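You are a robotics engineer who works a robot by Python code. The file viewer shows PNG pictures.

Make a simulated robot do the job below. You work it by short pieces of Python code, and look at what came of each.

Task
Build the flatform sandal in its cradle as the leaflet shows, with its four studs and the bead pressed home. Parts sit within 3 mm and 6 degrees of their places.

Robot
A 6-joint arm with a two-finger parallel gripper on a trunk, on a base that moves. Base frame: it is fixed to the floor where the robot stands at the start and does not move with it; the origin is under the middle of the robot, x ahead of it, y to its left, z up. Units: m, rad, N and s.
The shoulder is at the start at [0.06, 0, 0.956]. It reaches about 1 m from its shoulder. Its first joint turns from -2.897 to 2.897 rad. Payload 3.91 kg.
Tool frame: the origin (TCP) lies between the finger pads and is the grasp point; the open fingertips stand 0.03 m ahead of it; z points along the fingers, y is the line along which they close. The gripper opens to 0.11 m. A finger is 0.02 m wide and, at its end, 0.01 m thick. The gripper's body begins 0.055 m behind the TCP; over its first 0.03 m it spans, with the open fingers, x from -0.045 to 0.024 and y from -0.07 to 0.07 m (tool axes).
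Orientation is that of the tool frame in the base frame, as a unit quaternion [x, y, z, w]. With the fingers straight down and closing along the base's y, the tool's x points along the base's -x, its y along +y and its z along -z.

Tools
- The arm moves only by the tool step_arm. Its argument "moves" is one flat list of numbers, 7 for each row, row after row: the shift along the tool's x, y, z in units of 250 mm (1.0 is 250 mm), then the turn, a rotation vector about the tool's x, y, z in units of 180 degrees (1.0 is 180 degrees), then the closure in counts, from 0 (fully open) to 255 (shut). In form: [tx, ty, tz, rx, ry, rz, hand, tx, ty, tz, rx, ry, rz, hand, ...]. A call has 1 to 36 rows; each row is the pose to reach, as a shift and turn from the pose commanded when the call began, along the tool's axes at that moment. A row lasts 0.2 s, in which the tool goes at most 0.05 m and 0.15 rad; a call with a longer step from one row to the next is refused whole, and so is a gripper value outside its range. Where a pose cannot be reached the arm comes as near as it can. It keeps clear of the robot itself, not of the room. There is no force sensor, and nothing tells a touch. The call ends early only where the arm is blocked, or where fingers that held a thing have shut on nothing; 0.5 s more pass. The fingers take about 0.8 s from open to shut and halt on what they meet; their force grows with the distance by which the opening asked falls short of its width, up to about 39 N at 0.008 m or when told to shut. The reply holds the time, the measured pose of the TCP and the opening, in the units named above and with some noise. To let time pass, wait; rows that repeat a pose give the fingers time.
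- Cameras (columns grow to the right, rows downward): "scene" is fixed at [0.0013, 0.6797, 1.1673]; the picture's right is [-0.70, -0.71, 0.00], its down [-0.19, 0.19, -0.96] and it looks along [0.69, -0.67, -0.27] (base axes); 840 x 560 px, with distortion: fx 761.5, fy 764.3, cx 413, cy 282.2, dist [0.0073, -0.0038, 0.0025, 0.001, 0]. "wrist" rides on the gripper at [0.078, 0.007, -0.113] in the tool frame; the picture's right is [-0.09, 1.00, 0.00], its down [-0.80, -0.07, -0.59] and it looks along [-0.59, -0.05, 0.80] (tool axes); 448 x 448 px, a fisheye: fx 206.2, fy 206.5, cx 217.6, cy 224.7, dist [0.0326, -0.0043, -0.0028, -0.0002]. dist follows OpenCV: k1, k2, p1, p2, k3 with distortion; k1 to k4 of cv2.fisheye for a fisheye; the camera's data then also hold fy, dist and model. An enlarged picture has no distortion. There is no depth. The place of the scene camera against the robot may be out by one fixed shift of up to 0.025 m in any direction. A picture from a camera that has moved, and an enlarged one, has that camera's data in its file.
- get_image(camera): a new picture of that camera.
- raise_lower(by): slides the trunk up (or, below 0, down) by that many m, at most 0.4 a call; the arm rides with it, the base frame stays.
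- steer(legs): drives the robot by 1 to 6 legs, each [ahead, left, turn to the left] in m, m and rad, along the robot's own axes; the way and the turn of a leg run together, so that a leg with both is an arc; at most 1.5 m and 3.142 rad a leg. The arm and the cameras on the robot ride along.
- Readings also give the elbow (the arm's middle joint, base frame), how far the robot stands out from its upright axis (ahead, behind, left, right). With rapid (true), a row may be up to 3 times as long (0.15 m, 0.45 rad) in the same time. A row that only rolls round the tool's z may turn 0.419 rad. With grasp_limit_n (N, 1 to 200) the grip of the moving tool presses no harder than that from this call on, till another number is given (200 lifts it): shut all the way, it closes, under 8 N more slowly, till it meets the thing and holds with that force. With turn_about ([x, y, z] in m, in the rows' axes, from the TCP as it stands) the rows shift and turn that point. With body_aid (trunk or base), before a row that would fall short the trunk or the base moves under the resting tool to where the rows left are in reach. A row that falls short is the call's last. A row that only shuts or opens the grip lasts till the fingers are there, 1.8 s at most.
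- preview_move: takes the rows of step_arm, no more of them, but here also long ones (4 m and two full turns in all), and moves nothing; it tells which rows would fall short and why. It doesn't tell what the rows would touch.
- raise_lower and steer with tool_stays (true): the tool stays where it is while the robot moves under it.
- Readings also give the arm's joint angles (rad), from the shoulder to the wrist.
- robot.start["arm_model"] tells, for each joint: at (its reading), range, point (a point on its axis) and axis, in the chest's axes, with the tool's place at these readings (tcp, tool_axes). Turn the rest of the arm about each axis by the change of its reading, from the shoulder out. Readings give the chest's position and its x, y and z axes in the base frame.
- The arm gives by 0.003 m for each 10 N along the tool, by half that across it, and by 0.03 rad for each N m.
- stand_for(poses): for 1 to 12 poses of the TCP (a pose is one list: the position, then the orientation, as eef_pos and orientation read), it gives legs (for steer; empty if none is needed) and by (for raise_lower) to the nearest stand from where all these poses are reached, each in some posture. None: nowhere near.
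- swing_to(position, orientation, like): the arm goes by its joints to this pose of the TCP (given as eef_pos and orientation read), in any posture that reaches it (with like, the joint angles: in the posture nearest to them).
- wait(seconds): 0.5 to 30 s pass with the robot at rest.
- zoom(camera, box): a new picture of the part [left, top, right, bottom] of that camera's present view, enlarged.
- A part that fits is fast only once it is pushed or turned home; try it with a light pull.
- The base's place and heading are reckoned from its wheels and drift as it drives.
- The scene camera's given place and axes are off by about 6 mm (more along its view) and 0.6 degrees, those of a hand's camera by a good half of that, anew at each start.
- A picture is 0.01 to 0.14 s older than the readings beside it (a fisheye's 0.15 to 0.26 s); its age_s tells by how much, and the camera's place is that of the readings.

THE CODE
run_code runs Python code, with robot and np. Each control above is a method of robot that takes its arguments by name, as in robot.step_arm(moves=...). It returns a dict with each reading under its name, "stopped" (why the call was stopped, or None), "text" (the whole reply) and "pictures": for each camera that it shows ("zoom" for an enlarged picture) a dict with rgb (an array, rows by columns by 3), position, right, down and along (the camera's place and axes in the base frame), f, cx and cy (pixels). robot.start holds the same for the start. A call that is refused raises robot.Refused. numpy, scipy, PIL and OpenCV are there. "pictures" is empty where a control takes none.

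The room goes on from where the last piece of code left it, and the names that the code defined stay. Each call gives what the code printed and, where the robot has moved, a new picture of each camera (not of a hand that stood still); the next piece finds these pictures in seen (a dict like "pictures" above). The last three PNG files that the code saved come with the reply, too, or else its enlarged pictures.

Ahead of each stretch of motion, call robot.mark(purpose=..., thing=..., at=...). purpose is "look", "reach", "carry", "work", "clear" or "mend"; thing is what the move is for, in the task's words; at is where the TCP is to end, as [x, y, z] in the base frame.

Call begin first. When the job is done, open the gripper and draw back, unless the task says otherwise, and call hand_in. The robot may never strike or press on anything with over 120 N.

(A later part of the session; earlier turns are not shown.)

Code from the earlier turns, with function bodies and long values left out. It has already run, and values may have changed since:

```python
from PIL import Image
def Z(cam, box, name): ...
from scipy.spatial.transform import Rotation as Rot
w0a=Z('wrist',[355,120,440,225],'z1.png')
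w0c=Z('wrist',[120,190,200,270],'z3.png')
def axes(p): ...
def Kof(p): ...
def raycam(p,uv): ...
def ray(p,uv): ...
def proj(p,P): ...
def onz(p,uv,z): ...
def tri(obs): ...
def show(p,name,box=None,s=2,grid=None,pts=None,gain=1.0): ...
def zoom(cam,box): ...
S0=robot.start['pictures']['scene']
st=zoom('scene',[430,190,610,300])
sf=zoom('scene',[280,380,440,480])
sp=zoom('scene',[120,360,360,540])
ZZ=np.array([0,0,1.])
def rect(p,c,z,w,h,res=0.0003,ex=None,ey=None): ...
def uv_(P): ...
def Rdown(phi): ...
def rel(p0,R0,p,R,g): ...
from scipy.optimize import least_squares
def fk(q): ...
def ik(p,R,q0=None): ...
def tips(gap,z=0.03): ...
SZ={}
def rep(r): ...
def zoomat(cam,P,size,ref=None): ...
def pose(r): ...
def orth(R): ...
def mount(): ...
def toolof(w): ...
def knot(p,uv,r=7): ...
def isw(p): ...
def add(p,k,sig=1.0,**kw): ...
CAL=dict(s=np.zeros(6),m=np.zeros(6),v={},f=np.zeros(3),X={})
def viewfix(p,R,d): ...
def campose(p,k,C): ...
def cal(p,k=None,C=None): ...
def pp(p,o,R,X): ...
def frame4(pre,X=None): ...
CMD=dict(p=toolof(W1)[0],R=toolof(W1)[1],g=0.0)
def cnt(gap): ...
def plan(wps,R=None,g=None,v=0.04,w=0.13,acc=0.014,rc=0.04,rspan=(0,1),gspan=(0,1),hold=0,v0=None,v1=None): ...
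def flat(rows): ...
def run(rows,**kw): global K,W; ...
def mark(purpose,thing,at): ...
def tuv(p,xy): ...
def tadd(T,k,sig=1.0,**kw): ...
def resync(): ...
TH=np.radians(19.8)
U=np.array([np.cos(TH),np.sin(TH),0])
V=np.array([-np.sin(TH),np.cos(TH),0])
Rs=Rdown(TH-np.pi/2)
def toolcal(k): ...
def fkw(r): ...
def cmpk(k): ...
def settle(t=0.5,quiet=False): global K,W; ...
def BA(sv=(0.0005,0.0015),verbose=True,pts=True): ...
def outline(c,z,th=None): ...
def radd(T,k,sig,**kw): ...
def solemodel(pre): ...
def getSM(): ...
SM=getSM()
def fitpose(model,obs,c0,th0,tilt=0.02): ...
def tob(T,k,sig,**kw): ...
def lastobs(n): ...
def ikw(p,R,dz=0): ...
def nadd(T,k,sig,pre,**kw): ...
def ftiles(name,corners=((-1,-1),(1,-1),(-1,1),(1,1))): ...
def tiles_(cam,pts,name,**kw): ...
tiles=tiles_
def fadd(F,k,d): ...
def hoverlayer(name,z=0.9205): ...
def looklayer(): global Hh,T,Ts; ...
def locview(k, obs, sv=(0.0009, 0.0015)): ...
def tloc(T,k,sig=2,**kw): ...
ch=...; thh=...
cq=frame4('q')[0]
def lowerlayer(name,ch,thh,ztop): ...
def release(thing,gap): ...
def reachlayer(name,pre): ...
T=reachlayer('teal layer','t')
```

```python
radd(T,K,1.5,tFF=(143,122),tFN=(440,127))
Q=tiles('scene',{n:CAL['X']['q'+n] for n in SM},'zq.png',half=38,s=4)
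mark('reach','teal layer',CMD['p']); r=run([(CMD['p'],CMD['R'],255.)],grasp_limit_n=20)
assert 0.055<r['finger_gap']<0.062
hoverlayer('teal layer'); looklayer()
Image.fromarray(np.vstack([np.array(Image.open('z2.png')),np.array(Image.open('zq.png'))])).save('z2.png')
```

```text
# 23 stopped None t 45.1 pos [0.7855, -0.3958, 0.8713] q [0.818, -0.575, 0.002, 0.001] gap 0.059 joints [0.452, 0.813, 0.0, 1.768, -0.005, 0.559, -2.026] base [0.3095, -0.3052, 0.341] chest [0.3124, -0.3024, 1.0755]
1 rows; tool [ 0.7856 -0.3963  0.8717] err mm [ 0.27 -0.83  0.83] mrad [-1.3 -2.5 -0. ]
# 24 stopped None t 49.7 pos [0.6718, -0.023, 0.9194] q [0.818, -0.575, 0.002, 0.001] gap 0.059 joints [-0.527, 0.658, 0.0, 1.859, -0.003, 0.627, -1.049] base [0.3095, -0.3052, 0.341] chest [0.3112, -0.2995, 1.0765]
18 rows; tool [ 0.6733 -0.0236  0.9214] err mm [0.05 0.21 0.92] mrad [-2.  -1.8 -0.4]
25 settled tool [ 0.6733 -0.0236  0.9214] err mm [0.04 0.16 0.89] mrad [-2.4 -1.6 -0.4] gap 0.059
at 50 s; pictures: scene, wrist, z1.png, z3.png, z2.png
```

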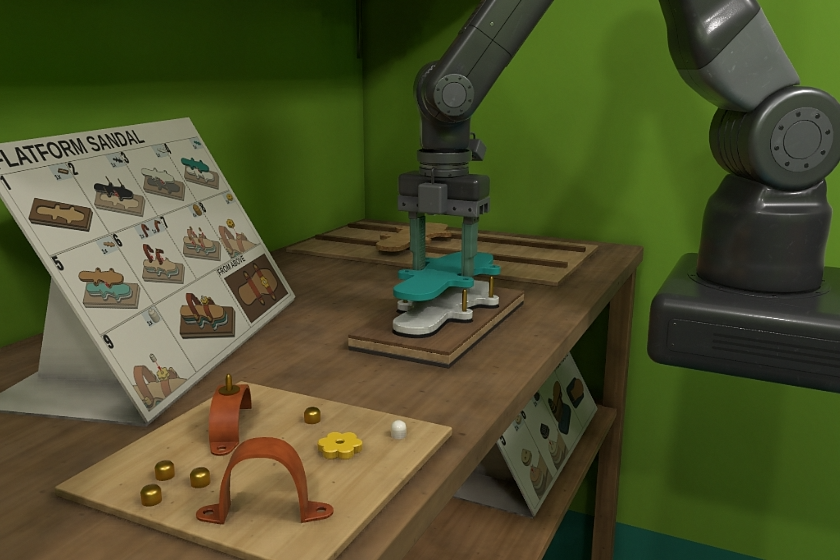

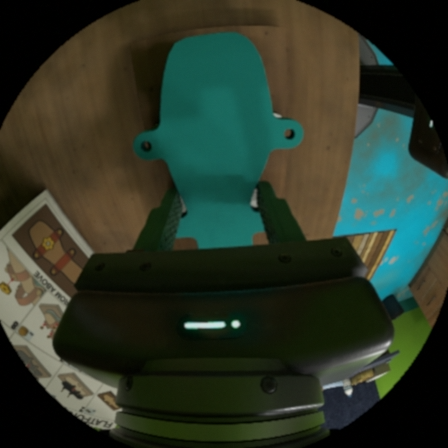

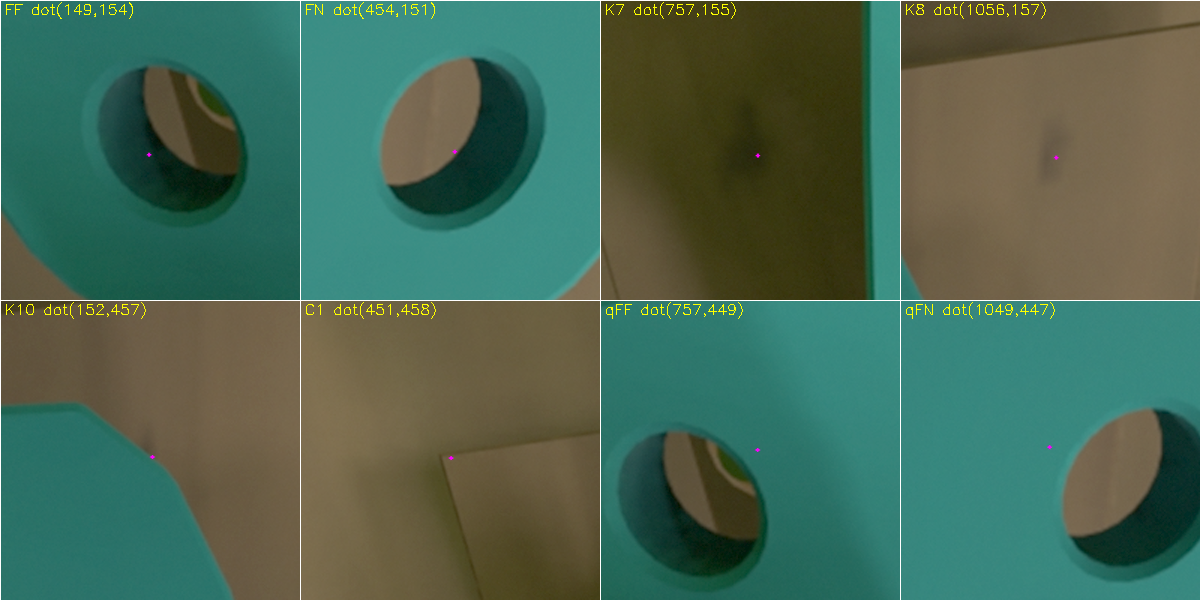

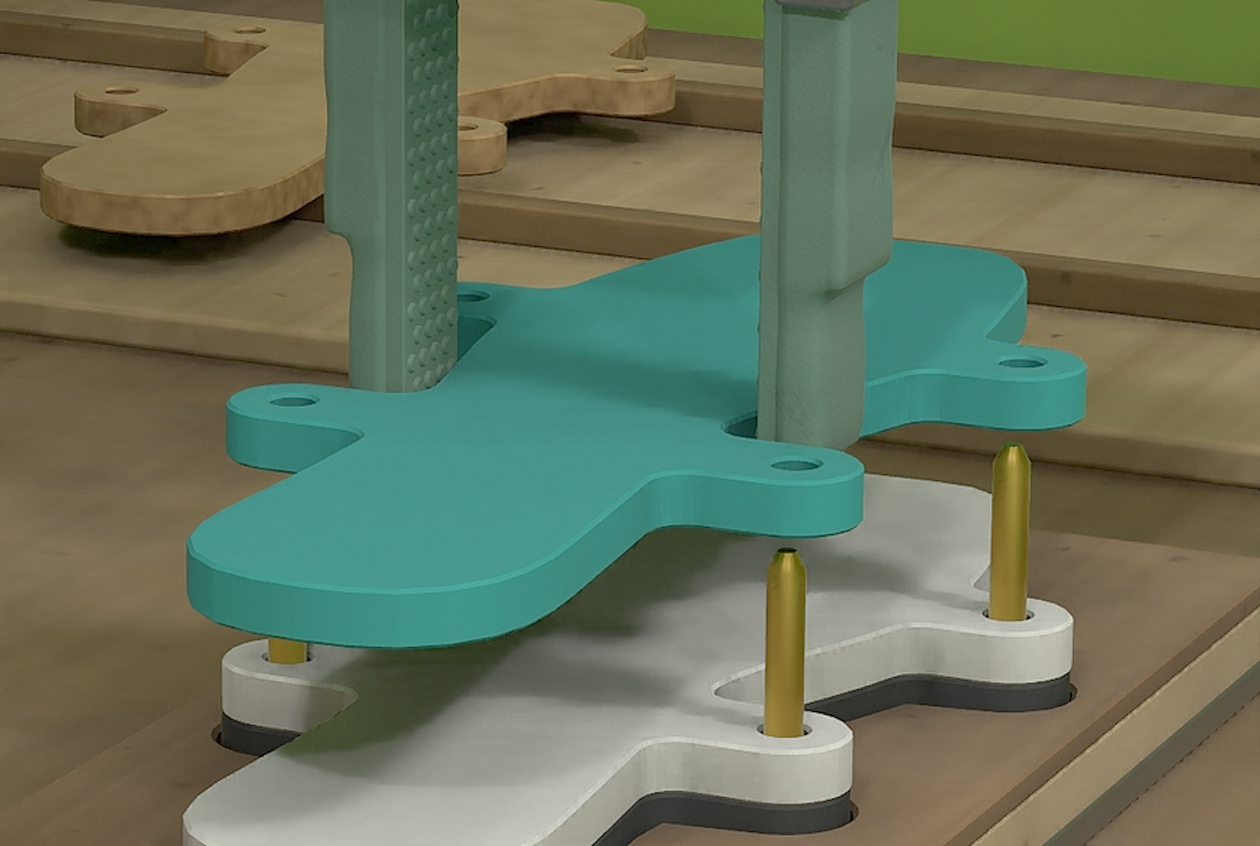

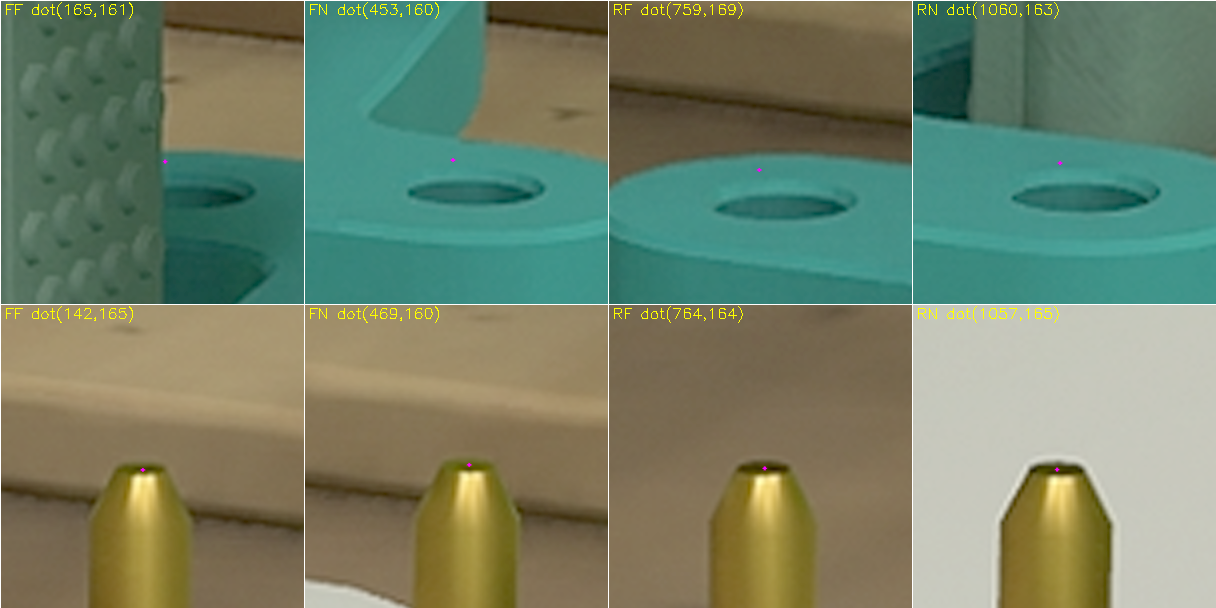

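```python
tloc(T,K,K7=(747,152),K8=(1053,153),C1=(441,455))
ch,thh,Rh=fitpose(SM,tob(T,K,2,FF=(165,142),FN=(460,138))+tob(Ts,None,.7,FN=(474,187),RF=(783,200),RN=(1084,192)),Hh['FF'],TH)
cq=frame4('q')[0]; print('offset U,V,z',(ch-cq)@U*1000,(ch-cq)@V*1000,(ch-cq)[2]*1000, 'tip depth',ch[2]-(toolcal(K)[0][2]-0.03))
assert np.linalg.norm((ch-cq)[:2])<0.0028 and abs(thh-TH)<0.015
lowerlayer('teal layer',ch,thh,0.8627)
```

```text
view 25 [-0.55 -0.04 -0.55  0.03  0.35 -0.06] res [ 0.1  0.3 -0.4 -0.1  0.5 -0.4]
fit c [ 0.6746 -0.0345  0.8963] yaw 19.89 tilt mrad [0.5 1.2] res [ 0.1  0.2  0.7 -0.4 -0.2  0.1 -0.7  0.  -0.1 -0. ] sd [0.09 0.09 0.1  2.84 2.28 1.57]
offset U,V,z -1.1638343394922546 -0.03624572725792895 13.859446799273423 tip depth 0.005462410661944084
# 26 stopped None t 52.3 pos [0.6745, -0.0233, 0.8872] q [0.818, -0.575, 0.002, 0.001] gap 0.059 joints [-0.524, 0.74, 0.0, 1.864, -0.003, 0.539, -1.051] base [0.3095, -0.3052, 0.341] chest [0.3113, -0.2994, 1.0765]
9 rows; tool [ 0.6728 -0.0245  0.8872] err mm [-1.51 -1.1   0.29] mrad [-1.7 -0.   1.7]
27 settled tool [ 0.6728 -0.0244  0.8872] err mm [-1.53 -1.08  0.29] mrad [-1.5 -0.6  1.6] gap 0.059
at 53 s; pictures: scene, wrist, z3.png
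```

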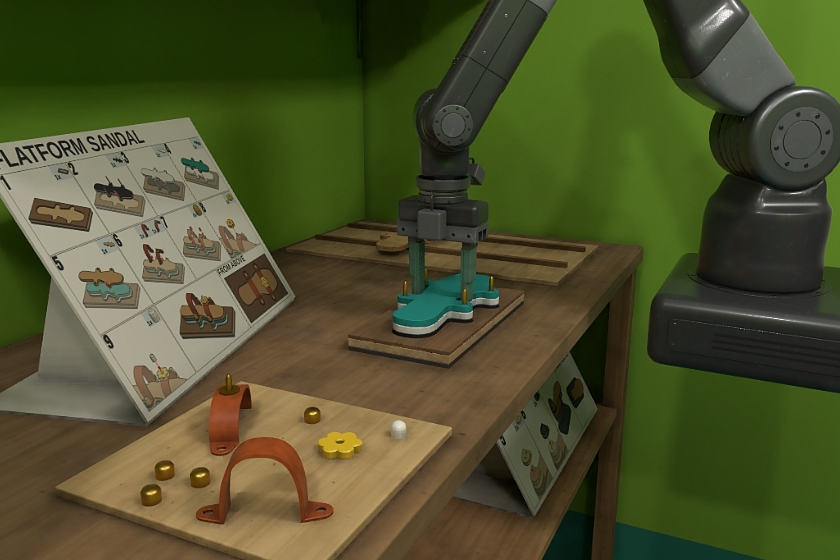

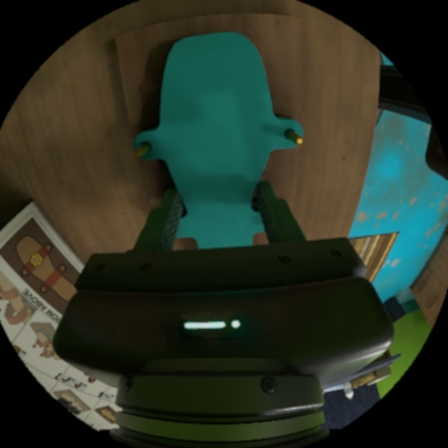

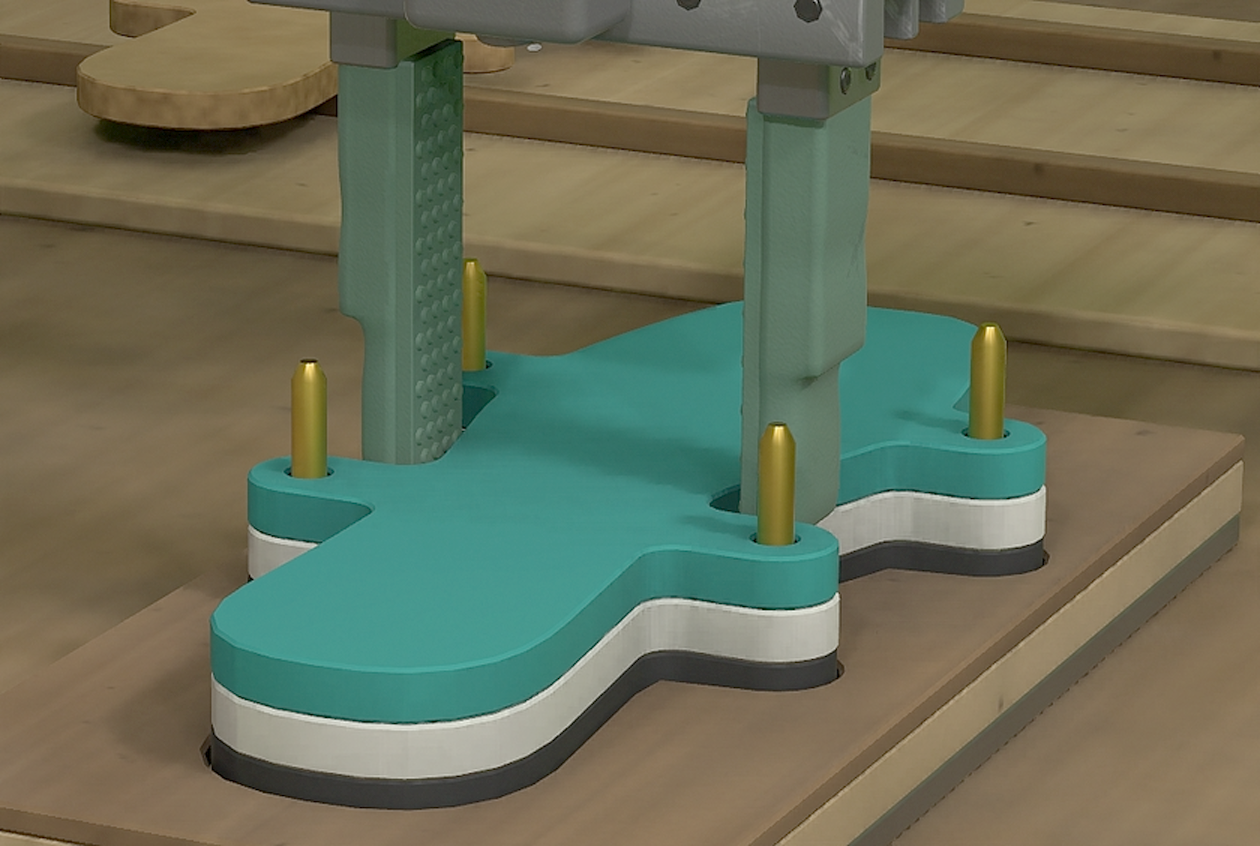

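```python
release('teal layer',0.074)
T=reachlayer('cork footbed','c')
```

```text
# 28 stopped None t 53.6 pos [0.6736, -0.0226, 0.8871] q [0.818, -0.575, 0.002, 0.001] gap 0.0738 joints [-0.525, 0.742, 0.0, 1.864, -0.005, 0.538, -1.047] base [0.3095, -0.3052, 0.341] chest [0.3113, -0.2994, 1.0765]
1 rows; tool [ 0.6743 -0.0235  0.8866] err mm [ 0.05 -0.16 -0.29] mrad [-5.3 -0.5 -0.9]
# 29 stopped None t 58.4 pos [1.0267, -0.3074, 0.8722] q [0.818, -0.575, 0.002, 0.001] gap 0.0738 joints [0.278, 1.136, 0.0, 0.962, -0.003, 1.042, -1.854] base [0.3095, -0.3052, 0.341] chest [0.312, -0.302, 1.0765]
19 rows; tool [ 1.0269 -0.3072  0.8711] err mm [-0.02  0.16  0.16] mrad [-1.4  0.5 -0.5]
30 settled tool [ 1.0269 -0.3073  0.8712] err mm [-0.03  0.06  0.26] mrad [-1.4  0.5 -0.5] gap 0.0738
at 59 s; pictures: scene, wrist, z1.png, z2.png
```

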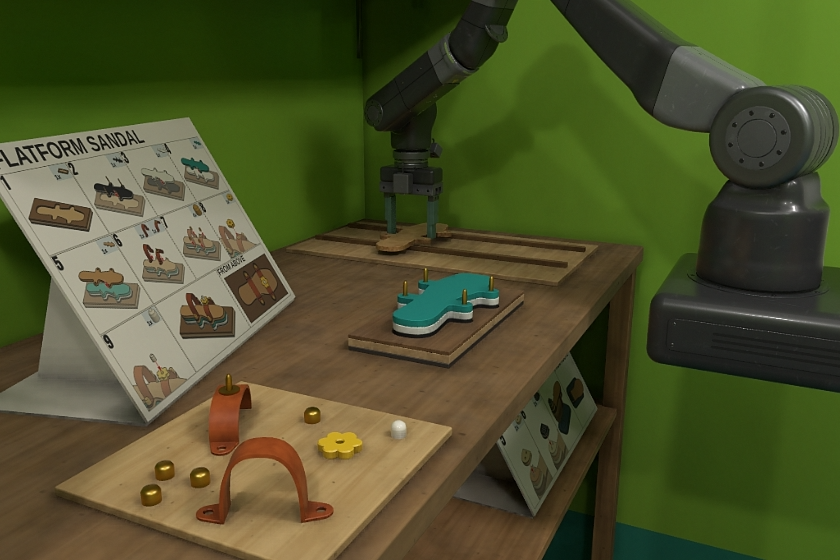

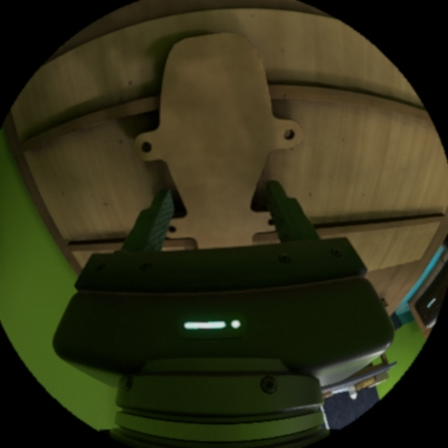

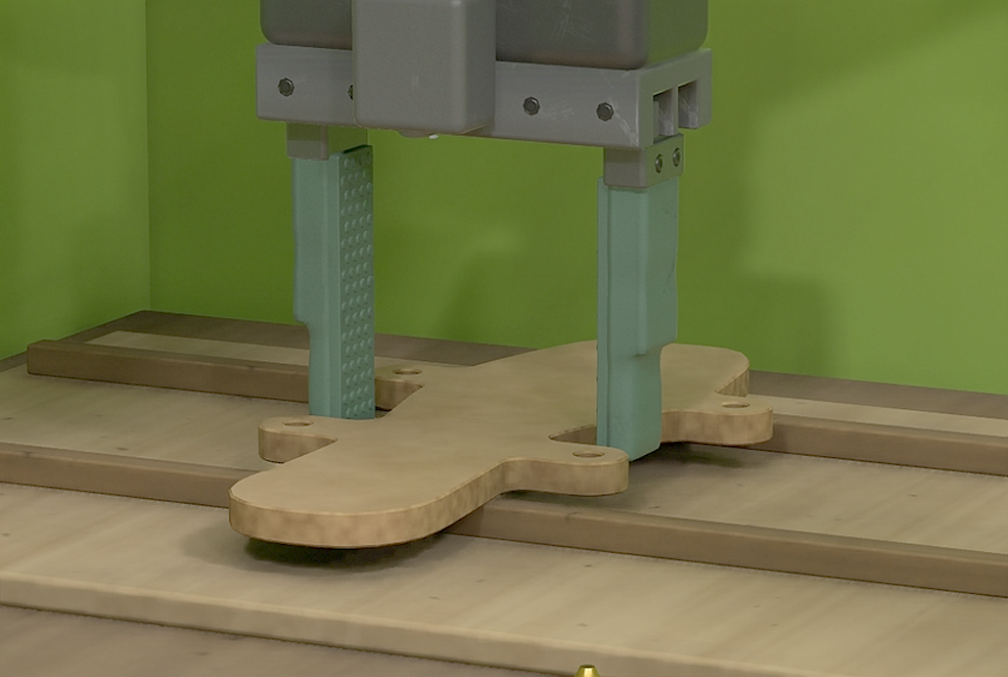

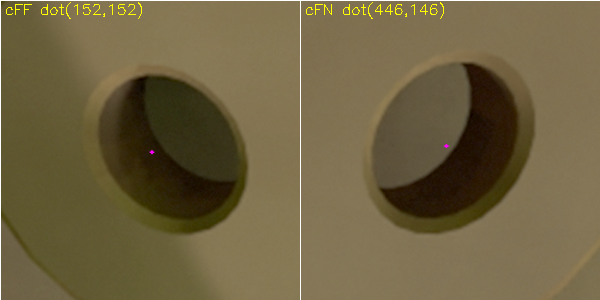

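```python
radd(T,K,1.5,cFF=(166,149),cFN=(449,142))
Q=tiles('scene',{n:CAL['X']['q'+n] for n in SM},'zq.png',half=38,s=4)
mark('reach','cork footbed',CMD['p']); r=run([(CMD['p'],CMD['R'],255.)],grasp_limit_n=20)
assert 0.055<r['finger_gap']<0.062
hoverlayer('cork footbed'); looklayer()
Image.fromarray(np.vstack([np.array(Image.open('z2.png')),np.array(Image.open('zq.png'))])).save('z2.png')
```

```text
# 31 stopped None t 60.1 pos [1.0265, -0.3078, 0.8724] q [0.818, -0.575, -0.001, 0.001] gap 0.0589 joints [0.279, 1.138, 0.0, 0.958, -0.002, 1.047, -1.857] base [0.3095, -0.3052, 0.341] chest [0.312, -0.302, 1.0765]
1 rows; tool [ 1.0269 -0.3082  0.8713] err mm [-0.02 -0.83  0.4 ] mrad [-1.2  6.1  0.2]
# 32 stopped None t 65.2 pos [0.6729, -0.0233, 0.9196] q [0.818, -0.575, -0.001, 0.001] gap 0.059 joints [-0.525, 0.658, 0.0, 1.855, 0.003, 0.632, -1.054] base [0.3095, -0.3052, 0.341] chest [0.3118, -0.3002, 1.0761]
20 rows; tool [ 0.6736 -0.0227  0.92  ] err mm [ 0.36  1.06 -0.53] mrad [-3.3  5.2 -0.3]
33 settled tool [ 0.6737 -0.0228  0.9201] err mm [ 0.47  0.96 -0.44] mrad [-3.3  5.1 -0.3] gap 0.059
at 66 s; pictures: scene, wrist, z1.png, z3.png, z2.png
```

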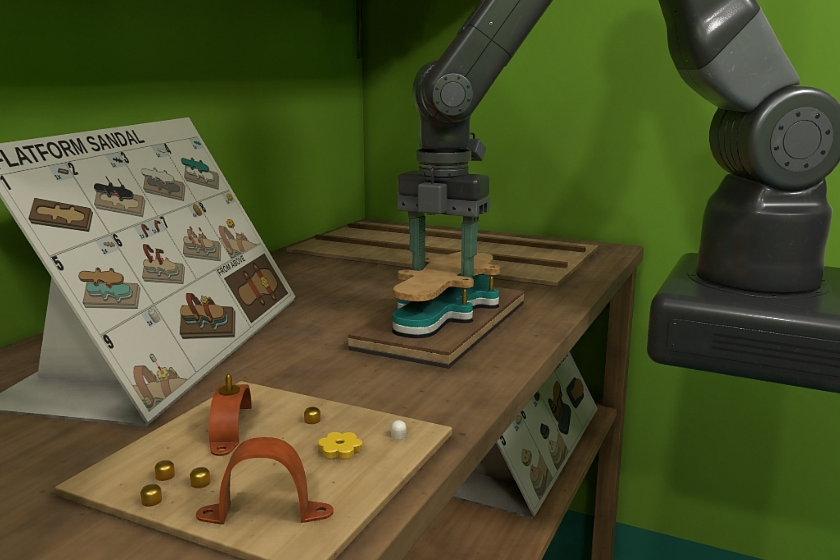

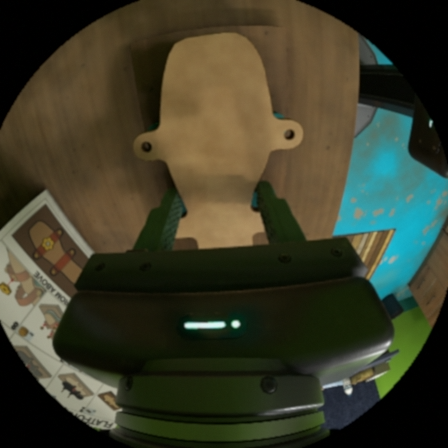

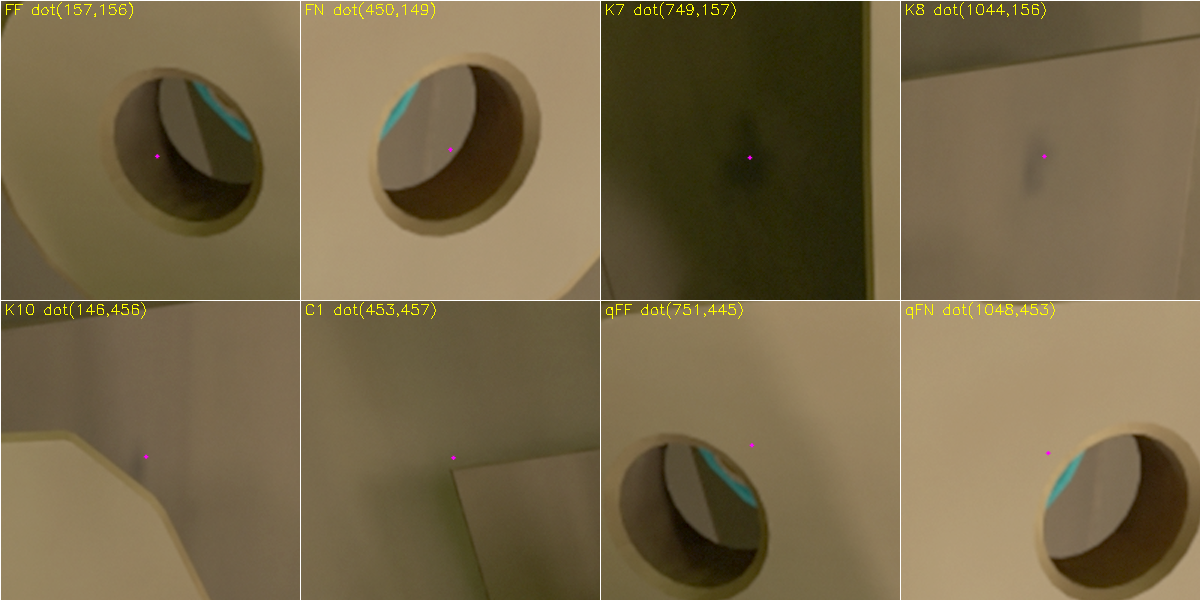

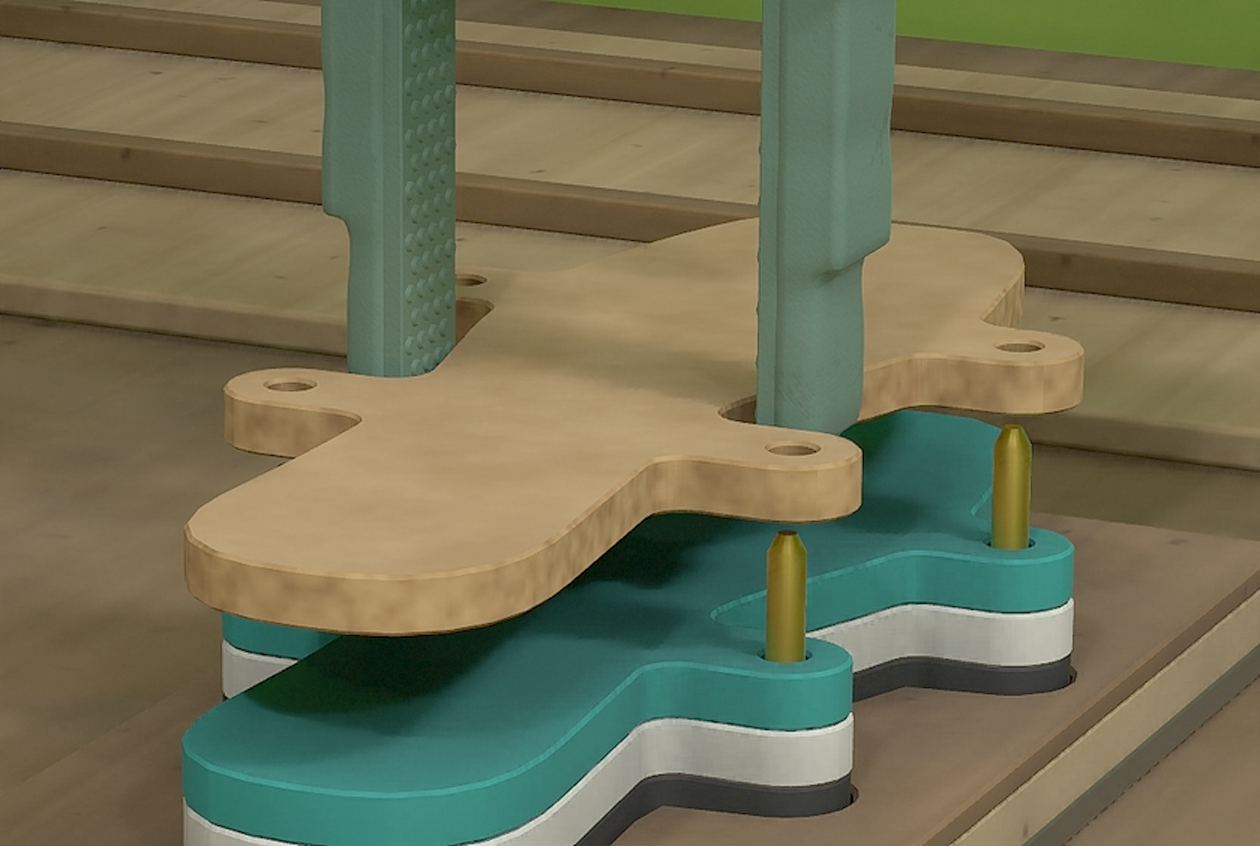

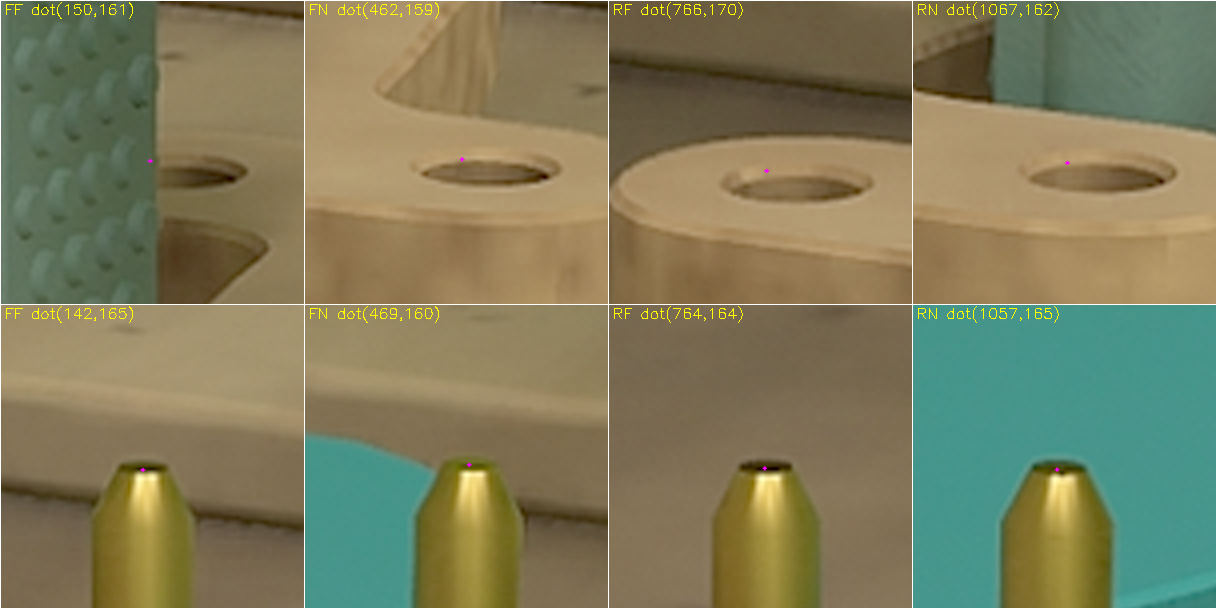

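```python
tloc(T,K,K7=(745,165),K8=(1035,164),C1=(450,470))
ch,thh,Rh=fitpose(SM,tob(T,K,2,FF=(182,152),FN=(455,144))+tob(Ts,None,.7,FN=(486,167),RF=(797,182),RN=(1099,172)),Hh['FF'],TH)
cq=frame4('q')[0]; print('offset U,V,z',(ch-cq)@U*1000,(ch-cq)@V*1000,(ch-cq)[2]*1000, 'tip depth',ch[2]-(toolcal(K)[0][2]-0.03))
assert np.linalg.norm((ch-cq)[:2])<0.0028 and abs(thh-TH)<0.015
lowerlayer('cork footbed',ch,thh,0.8718)
show(SZ['s2'],'z1.png',s=1.5,grid=50,gain=1.2); show(SZ['s3'],'z2.png',s=1.5,grid=50,gain=1.2)
```

```text
view 33 [-0.49 -0.59  0.47 -0.32  0.04 -0.81] res [-0.1  0.4  0.1  0.4  0.3 -1.1]
fit c [ 0.6748 -0.0339  0.896 ] yaw 19.96 tilt mrad [2.6 2.6] res [-0.8  0.6  1.3 -0.7  0.6  0.7 -1.1  0.5 -0.3 -0.4] sd [0.09 0.09 0.1  2.84 2.28 1.57]
offset U,V,z -0.7351180913895516 0.4127448010776328 13.534703673298342 tip depth 0.005480618274555038
# 34 stopped None t 67.6 pos [0.6736, -0.0246, 0.8973] q [0.818, -0.575, -0.001, 0.001] gap 0.059 joints [-0.52, 0.717, 0.0, 1.861, 0.003, 0.567, -1.059] base [0.3095, -0.3052, 0.341] chest [0.3117, -0.3001, 1.0761]
8 rows; tool [ 0.6748 -0.0248  0.897 ] err mm [ 0.71 -0.91  0.68] mrad [-0.2  4.8  0. ]
35 settled tool [ 0.6748 -0.0249  0.897 ] err mm [ 0.79 -0.96  0.7 ] mrad [ 0.2  4.5 -0.5] gap 0.059
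at 68 s; pictures: scene, wrist, z3.png, z1.png, z2.png
```

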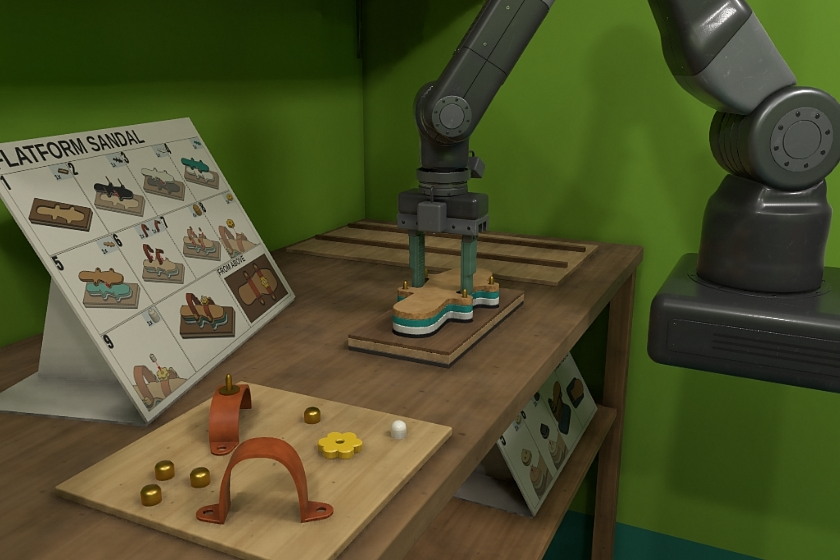

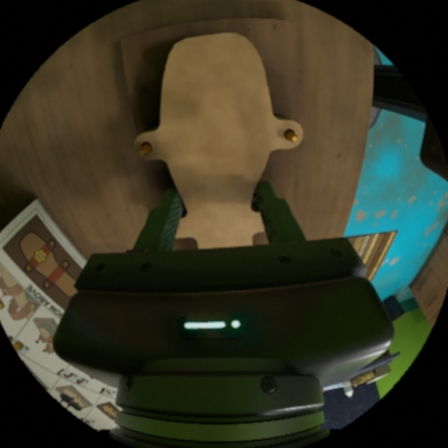

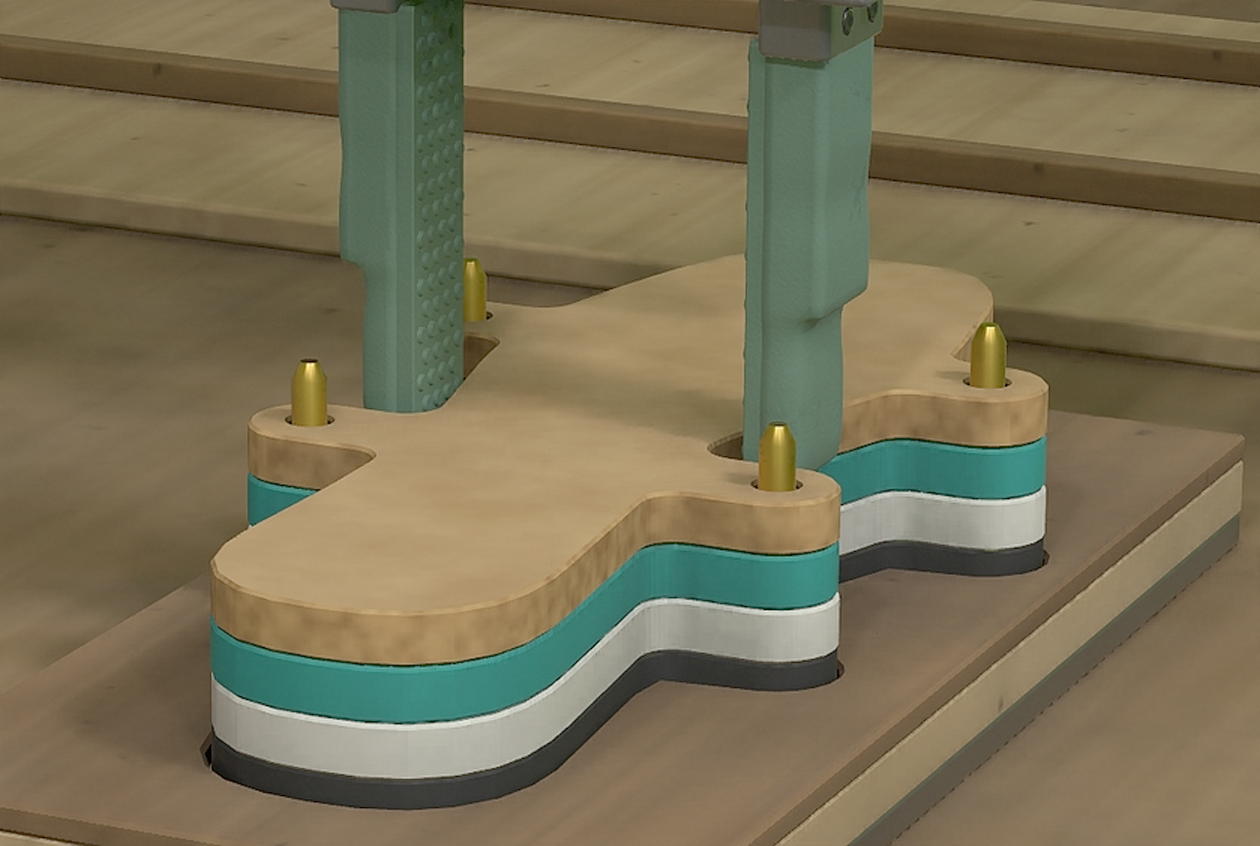

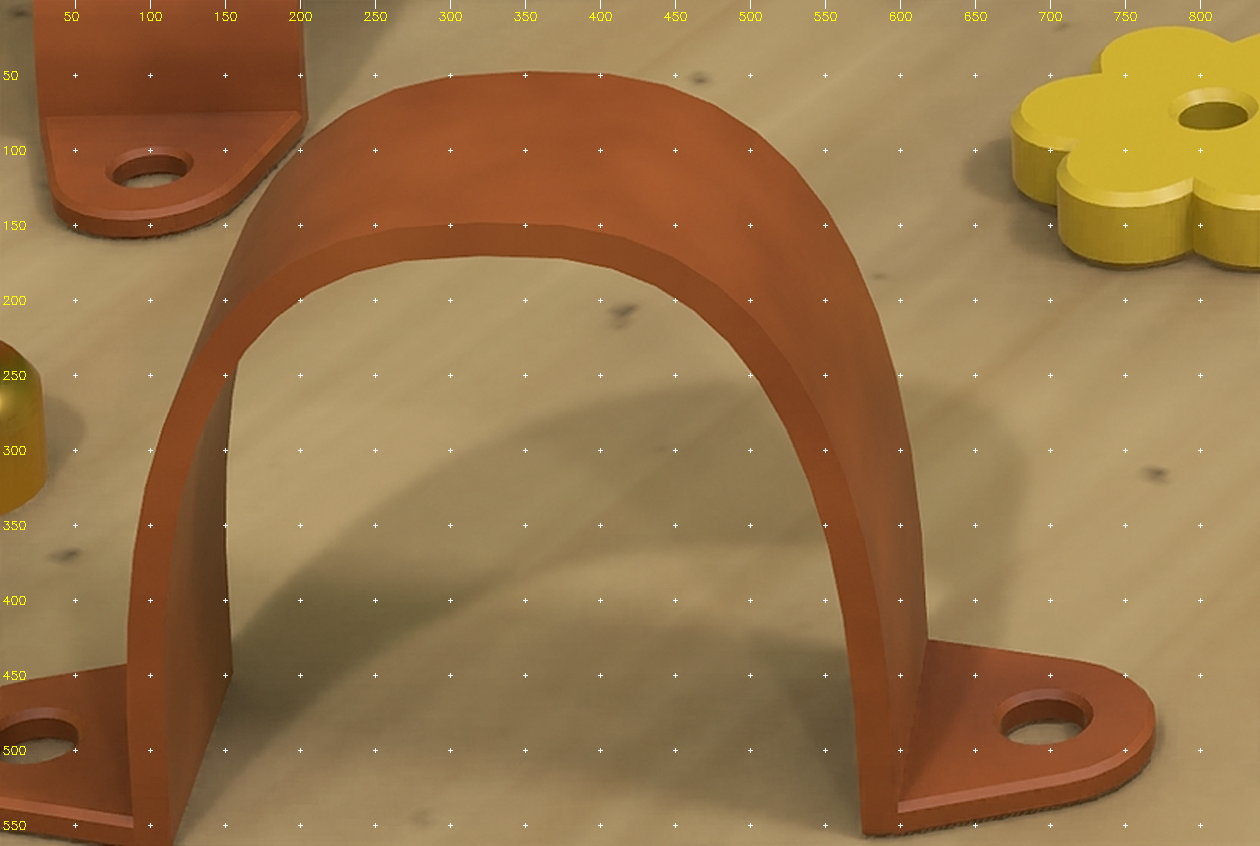

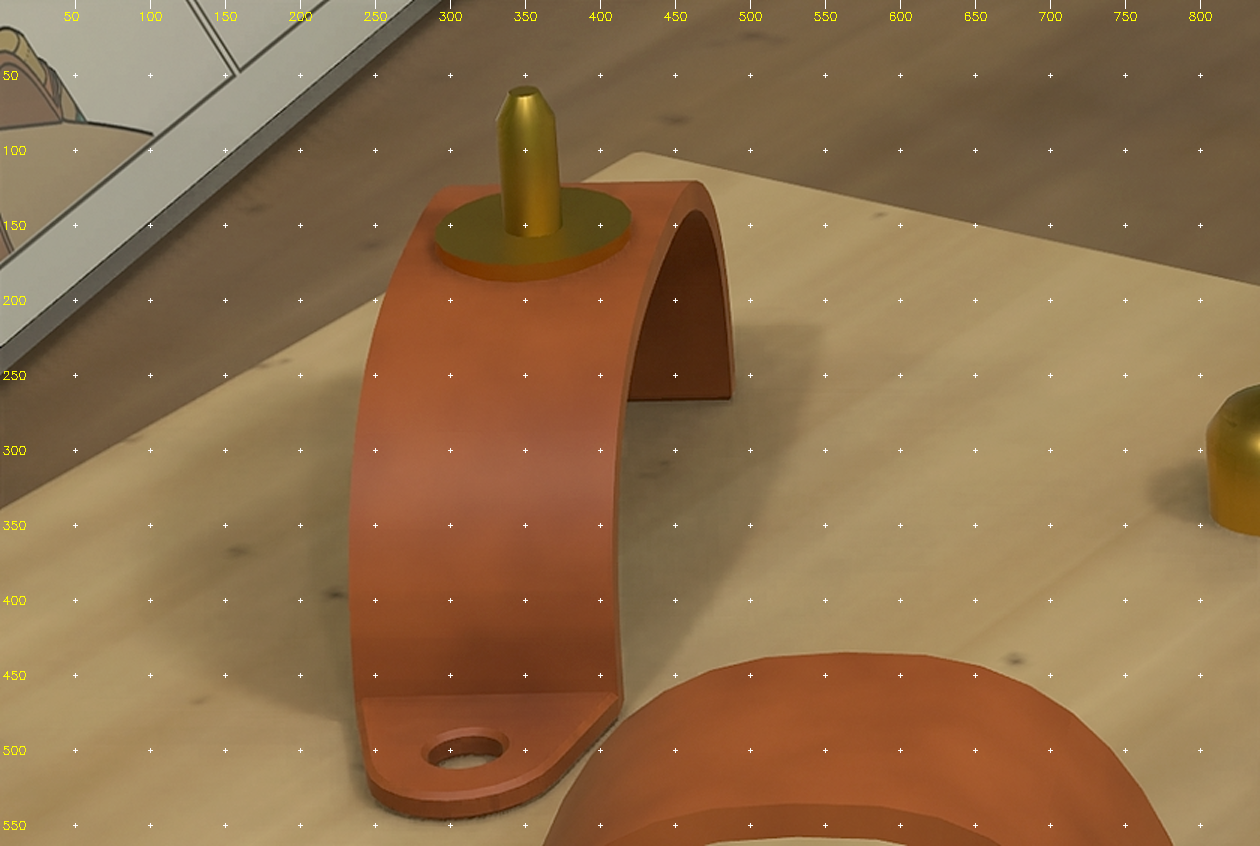

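```python
Cs=cal(sp)
for z in (0.826,0.828,0.830,0.832):
    a=onz(Cs,[(322,476),(677,467)],z); print(z,a,np.linalg.norm(a[0]-a[1]))
print('flower',tri([(cal(sf),(314,340)),(cal(w0a,0),(233.5,365))]))
print('tray2 corner',tri([(cal(S0),(452,427)),(cal(w0a,0),(186,348))]))
print('tray corner',tri([(cal(st),(598,457)),(cal(w0c,0),(350,236))]))
zT=0.827
hs=onz(Cs,[(322,476),(677,467)],zT+0.0025); e=hs[0]-hs[1]; e/=np.linalg.norm(e); nrm=np.cross(ZZ,e); print('plain centre',hs.mean(0),np.degrees(np.arctan2(e[1],e[0])))
def onplane(p,uv,P,n):
    d=ray(p,uv); o=p['position']; return o+d*(((P-o)@n)/(d@n))[:,None]
f=onz(cal(SZ['s2']),np.array([(898,808),(928,640),(133,822),(128,664)])/1.5,zT+0.0025); print('foot corners',(f-hs.mean(0))@np.c_[e,nrm,ZZ])
a=onplane(cal(SZ['s2']),np.array([(133,822),(128,640),(146,490),(200,355),(290,260),(400,228),(500,222),(620,238),(745,310),(830,450),(880,640),(898,830),(490,255)])/1.5,hs.mean(0)+0.012*nrm,nrm)
print((a-hs.mean(0))@np.c_[e,nrm,ZZ]*1000)
C3=cal(SZ['s3'])
print('peg strap',onz(C3,np.array([(465,748),(360,698),(620,693)])/1.5,zT+0.0025),onz(C3,np.array([(731,398)])/1.5,zT))
studs=onz(Cs,[(140,442),(183,363),(295,386),(648,190)],zT); print(studs)
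for s_ in list(studs)+[hs.mean(0)]: print(ikw(s_+0.034*ZZ,Rdown(np.radians(230))))
```

```text
0.826 [[0.483  0.435  0.826 ]
 [0.4255 0.3699 0.826 ]] 0.08687952472152252
0.828 [[0.4801 0.4365 0.828 ]
 [0.423  0.3718 0.828 ]] 0.08635654562186394
0.83 [[0.4772 0.438  0.83  ]
 [0.4204 0.3737 0.83  ]] 0.08583356652220528
0.832 [[0.4743 0.4395 0.832 ]
 [0.4178 0.3755 0.832 ]] 0.08531058742254662
flower (array([0.4854, 0.3028, 0.8367]), [0.41, 0.41])
tray2 corner (array([0.4455, 0.2001, 0.8293]), [0.15, 0.15])
tray corner (array([ 0.6711, -0.286 ,  0.8275]), [0.12, 0.12])
plain centre [0.4495 0.4054 0.8295] 48.55214067580264
foot corners [[-0.0314  0.0138  0.    ]
 [-0.0317 -0.0118  0.    ]
 [ 0.0321  0.013   0.    ]
 [ 0.0373 -0.0112  0.    ]]
[[ 32.3716  12.      -0.6248]
 [ 31.5995  12.      16.5771]
 [ 29.1726  12.      30.4957]
 [ 23.9554  12.      42.7885]
 [ 16.1216  12.      51.252 ]
 [  7.0636  12.      53.9297]
 [ -1.0482  12.      54.2725]
 [-10.688   12.      52.5805]
 [-20.5369  12.      45.7647]
 [-26.9336  12.      32.6965]
 [-30.3406  12.      14.8242]
 [-31.1343  12.      -3.29  ]
 [ -0.0759  12.      51.3002]]
peg strap [[0.5606 0.3779 0.8295]
 [0.5772 0.3801 0.8295]
 [0.5599 0.3606 0.8295]] [[0.6159 0.3121 0.827 ]]
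[[0.527  0.4609 0.827 ]
 [0.5554 0.4351 0.827 ]
 [0.5241 0.4195 0.827 ]
 [0.5522 0.2839 0.827 ]]
(array([-1.1068,  1.4031, -0.    ,  0.3962,  0.0001,  1.3409,  0.5725]), np.float64(2.345199510102162e-07))
(array([-1.064 ,  1.343 , -0.    ,  0.5304,  0.0002,  1.2668,  0.5298]), np.float64(1.8439005244090784e-07))
(array([-1.1035,  1.2815, -0.    ,  0.6688,  0.0001,  1.1899,  0.5693]), np.float64(1.5084908084319443e-07))
(array([-1.0263,  1.0416, -0.    ,  1.227 ,  0.0003,  0.8716,  0.4919]), np.float64(9.756281283743137e-08))
(array([-1.2082,  1.2157, -0.    ,  0.8102,  0.    ,  1.1143,  0.674 ]), np.float64(1.3060021629697384e-07))
at 68 s; pictures: none, as the robot has not moved
```

```python
zT=0.829
hs=onz(Cs,[(322,476),(677,467)],zT+0.0025); cs=hs.mean(0)
release('cork footbed',0.074)
g=np.r_[cs[:2],0.933]; Rp=Rdown(np.radians(228.55))
a=CMD['p'].copy(); a[2]=0.975; b=g.copy(); b[2]=0.975
mark('reach','plain strap',g)
rows=plan([a,b,g],Rp,cnt(0.045),v=0.045,v0=0.01,v1=0.006,rspan=(0.1,0.92),gspan=(0.2,0.7))
t=robot.preview_move(moves=flat(rows))['text']; assert 'every row' in t,t
run(rows); settle(quiet=True)
F=ftiles('z2.png')
a=zoom('wrist',[100,60,340,260]); show(a,'z1.png',s=2,gain=1.5,grid=50)
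```

```text
# 36 stopped None t 68.7 pos [0.6733, -0.0258, 0.8956] q [0.817, -0.576, 0.0, 0.002] gap 0.0736 joints [-0.52, 0.717, 0.0, 1.864, 0.002, 0.564, -1.058] base [0.3095, -0.3052, 0.341] chest [0.3118, -0.3001, 1.0761]
1 rows; tool [ 0.6749 -0.0253  0.897 ] err mm [ 0.83 -1.38  0.64] mrad [-1.5  2.9  1.3]
# 37 stopped None t 73.6 pos [0.4473, 0.4079, 0.9318] q [-0.412, 0.911, -0.002, 0.001] gap 0.0449 joints [-1.211, 1.124, 0.0, 0.791, -0.005, 1.227, 0.702] base [0.3095, -0.3052, 0.341] chest [0.3101, -0.2972, 1.0747]
19 rows; tool [0.4478 0.4072 0.9318] err mm [ 1.04  0.09 -1.16] mrad [-3.  -5.1  1.8]
38 settled tool [0.4474 0.4068 0.9322] err mm [ 0.64 -0.28 -0.84] mrad [-2.7 -5.2  1.9] gap 0.0449
at 74 s; pictures: scene, wrist, z2.png, z1.png
```

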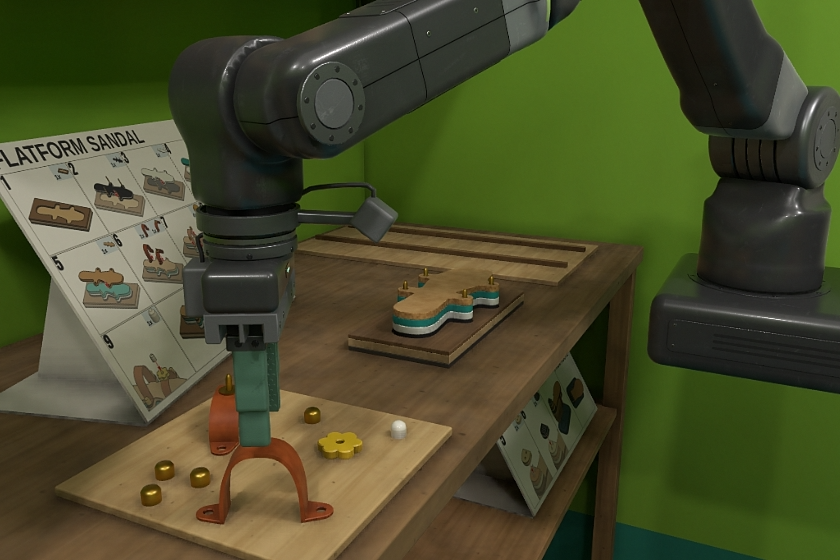

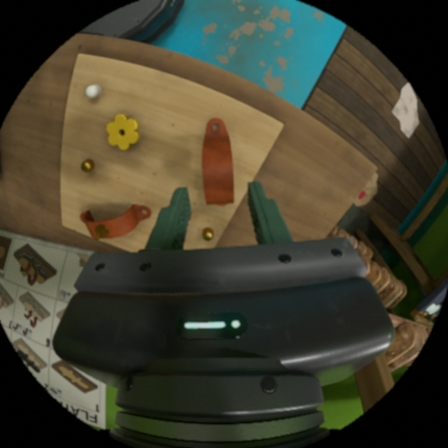

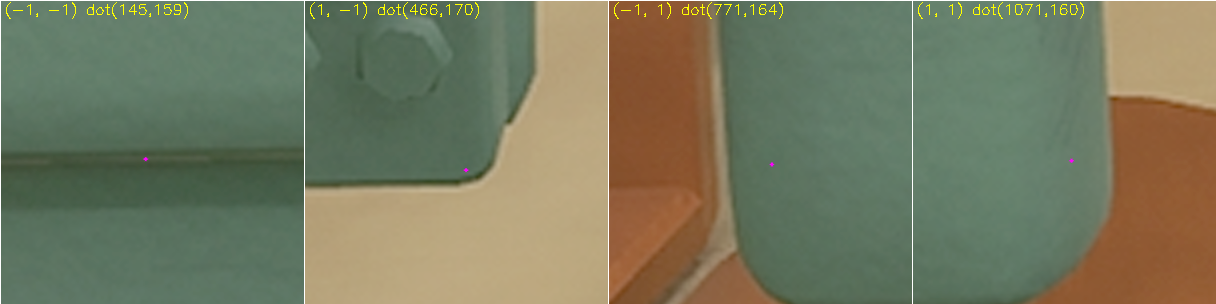

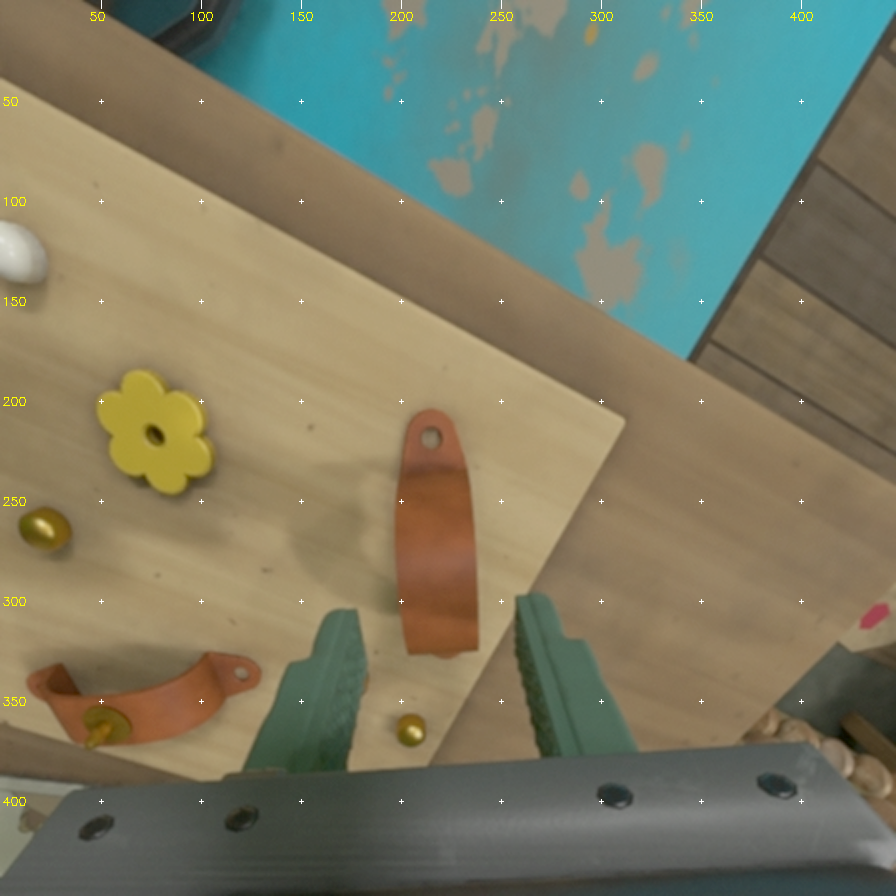

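```python
C2=cal(SZ['s2'])
L=onz(C2,np.array([(1157,474),(623,314),(700,78)])/1.5,zT)
gA=onz(C3,np.array([(465,748)])/1.5,zT+0.0025)[0]
gT=onz(C3,np.array([(524,91)])/1.5,0.889)[0]
pts=dict(sN=hs[1],fl=np.array([0.4854,0.3028,0.8367]),gA=gA,gT=gT,L1=L[0],L2=L[1],L3=L[2],sF=hs[0])
T=tiles('wrist',pts,'z1.png',half=75,s=2,gain=1.1)
Ts=tiles('scene',pts,'z2.png',half=50,s=3,gain=1.2)
```

```text
at 74 s; pictures: z1.png, z2.png
```

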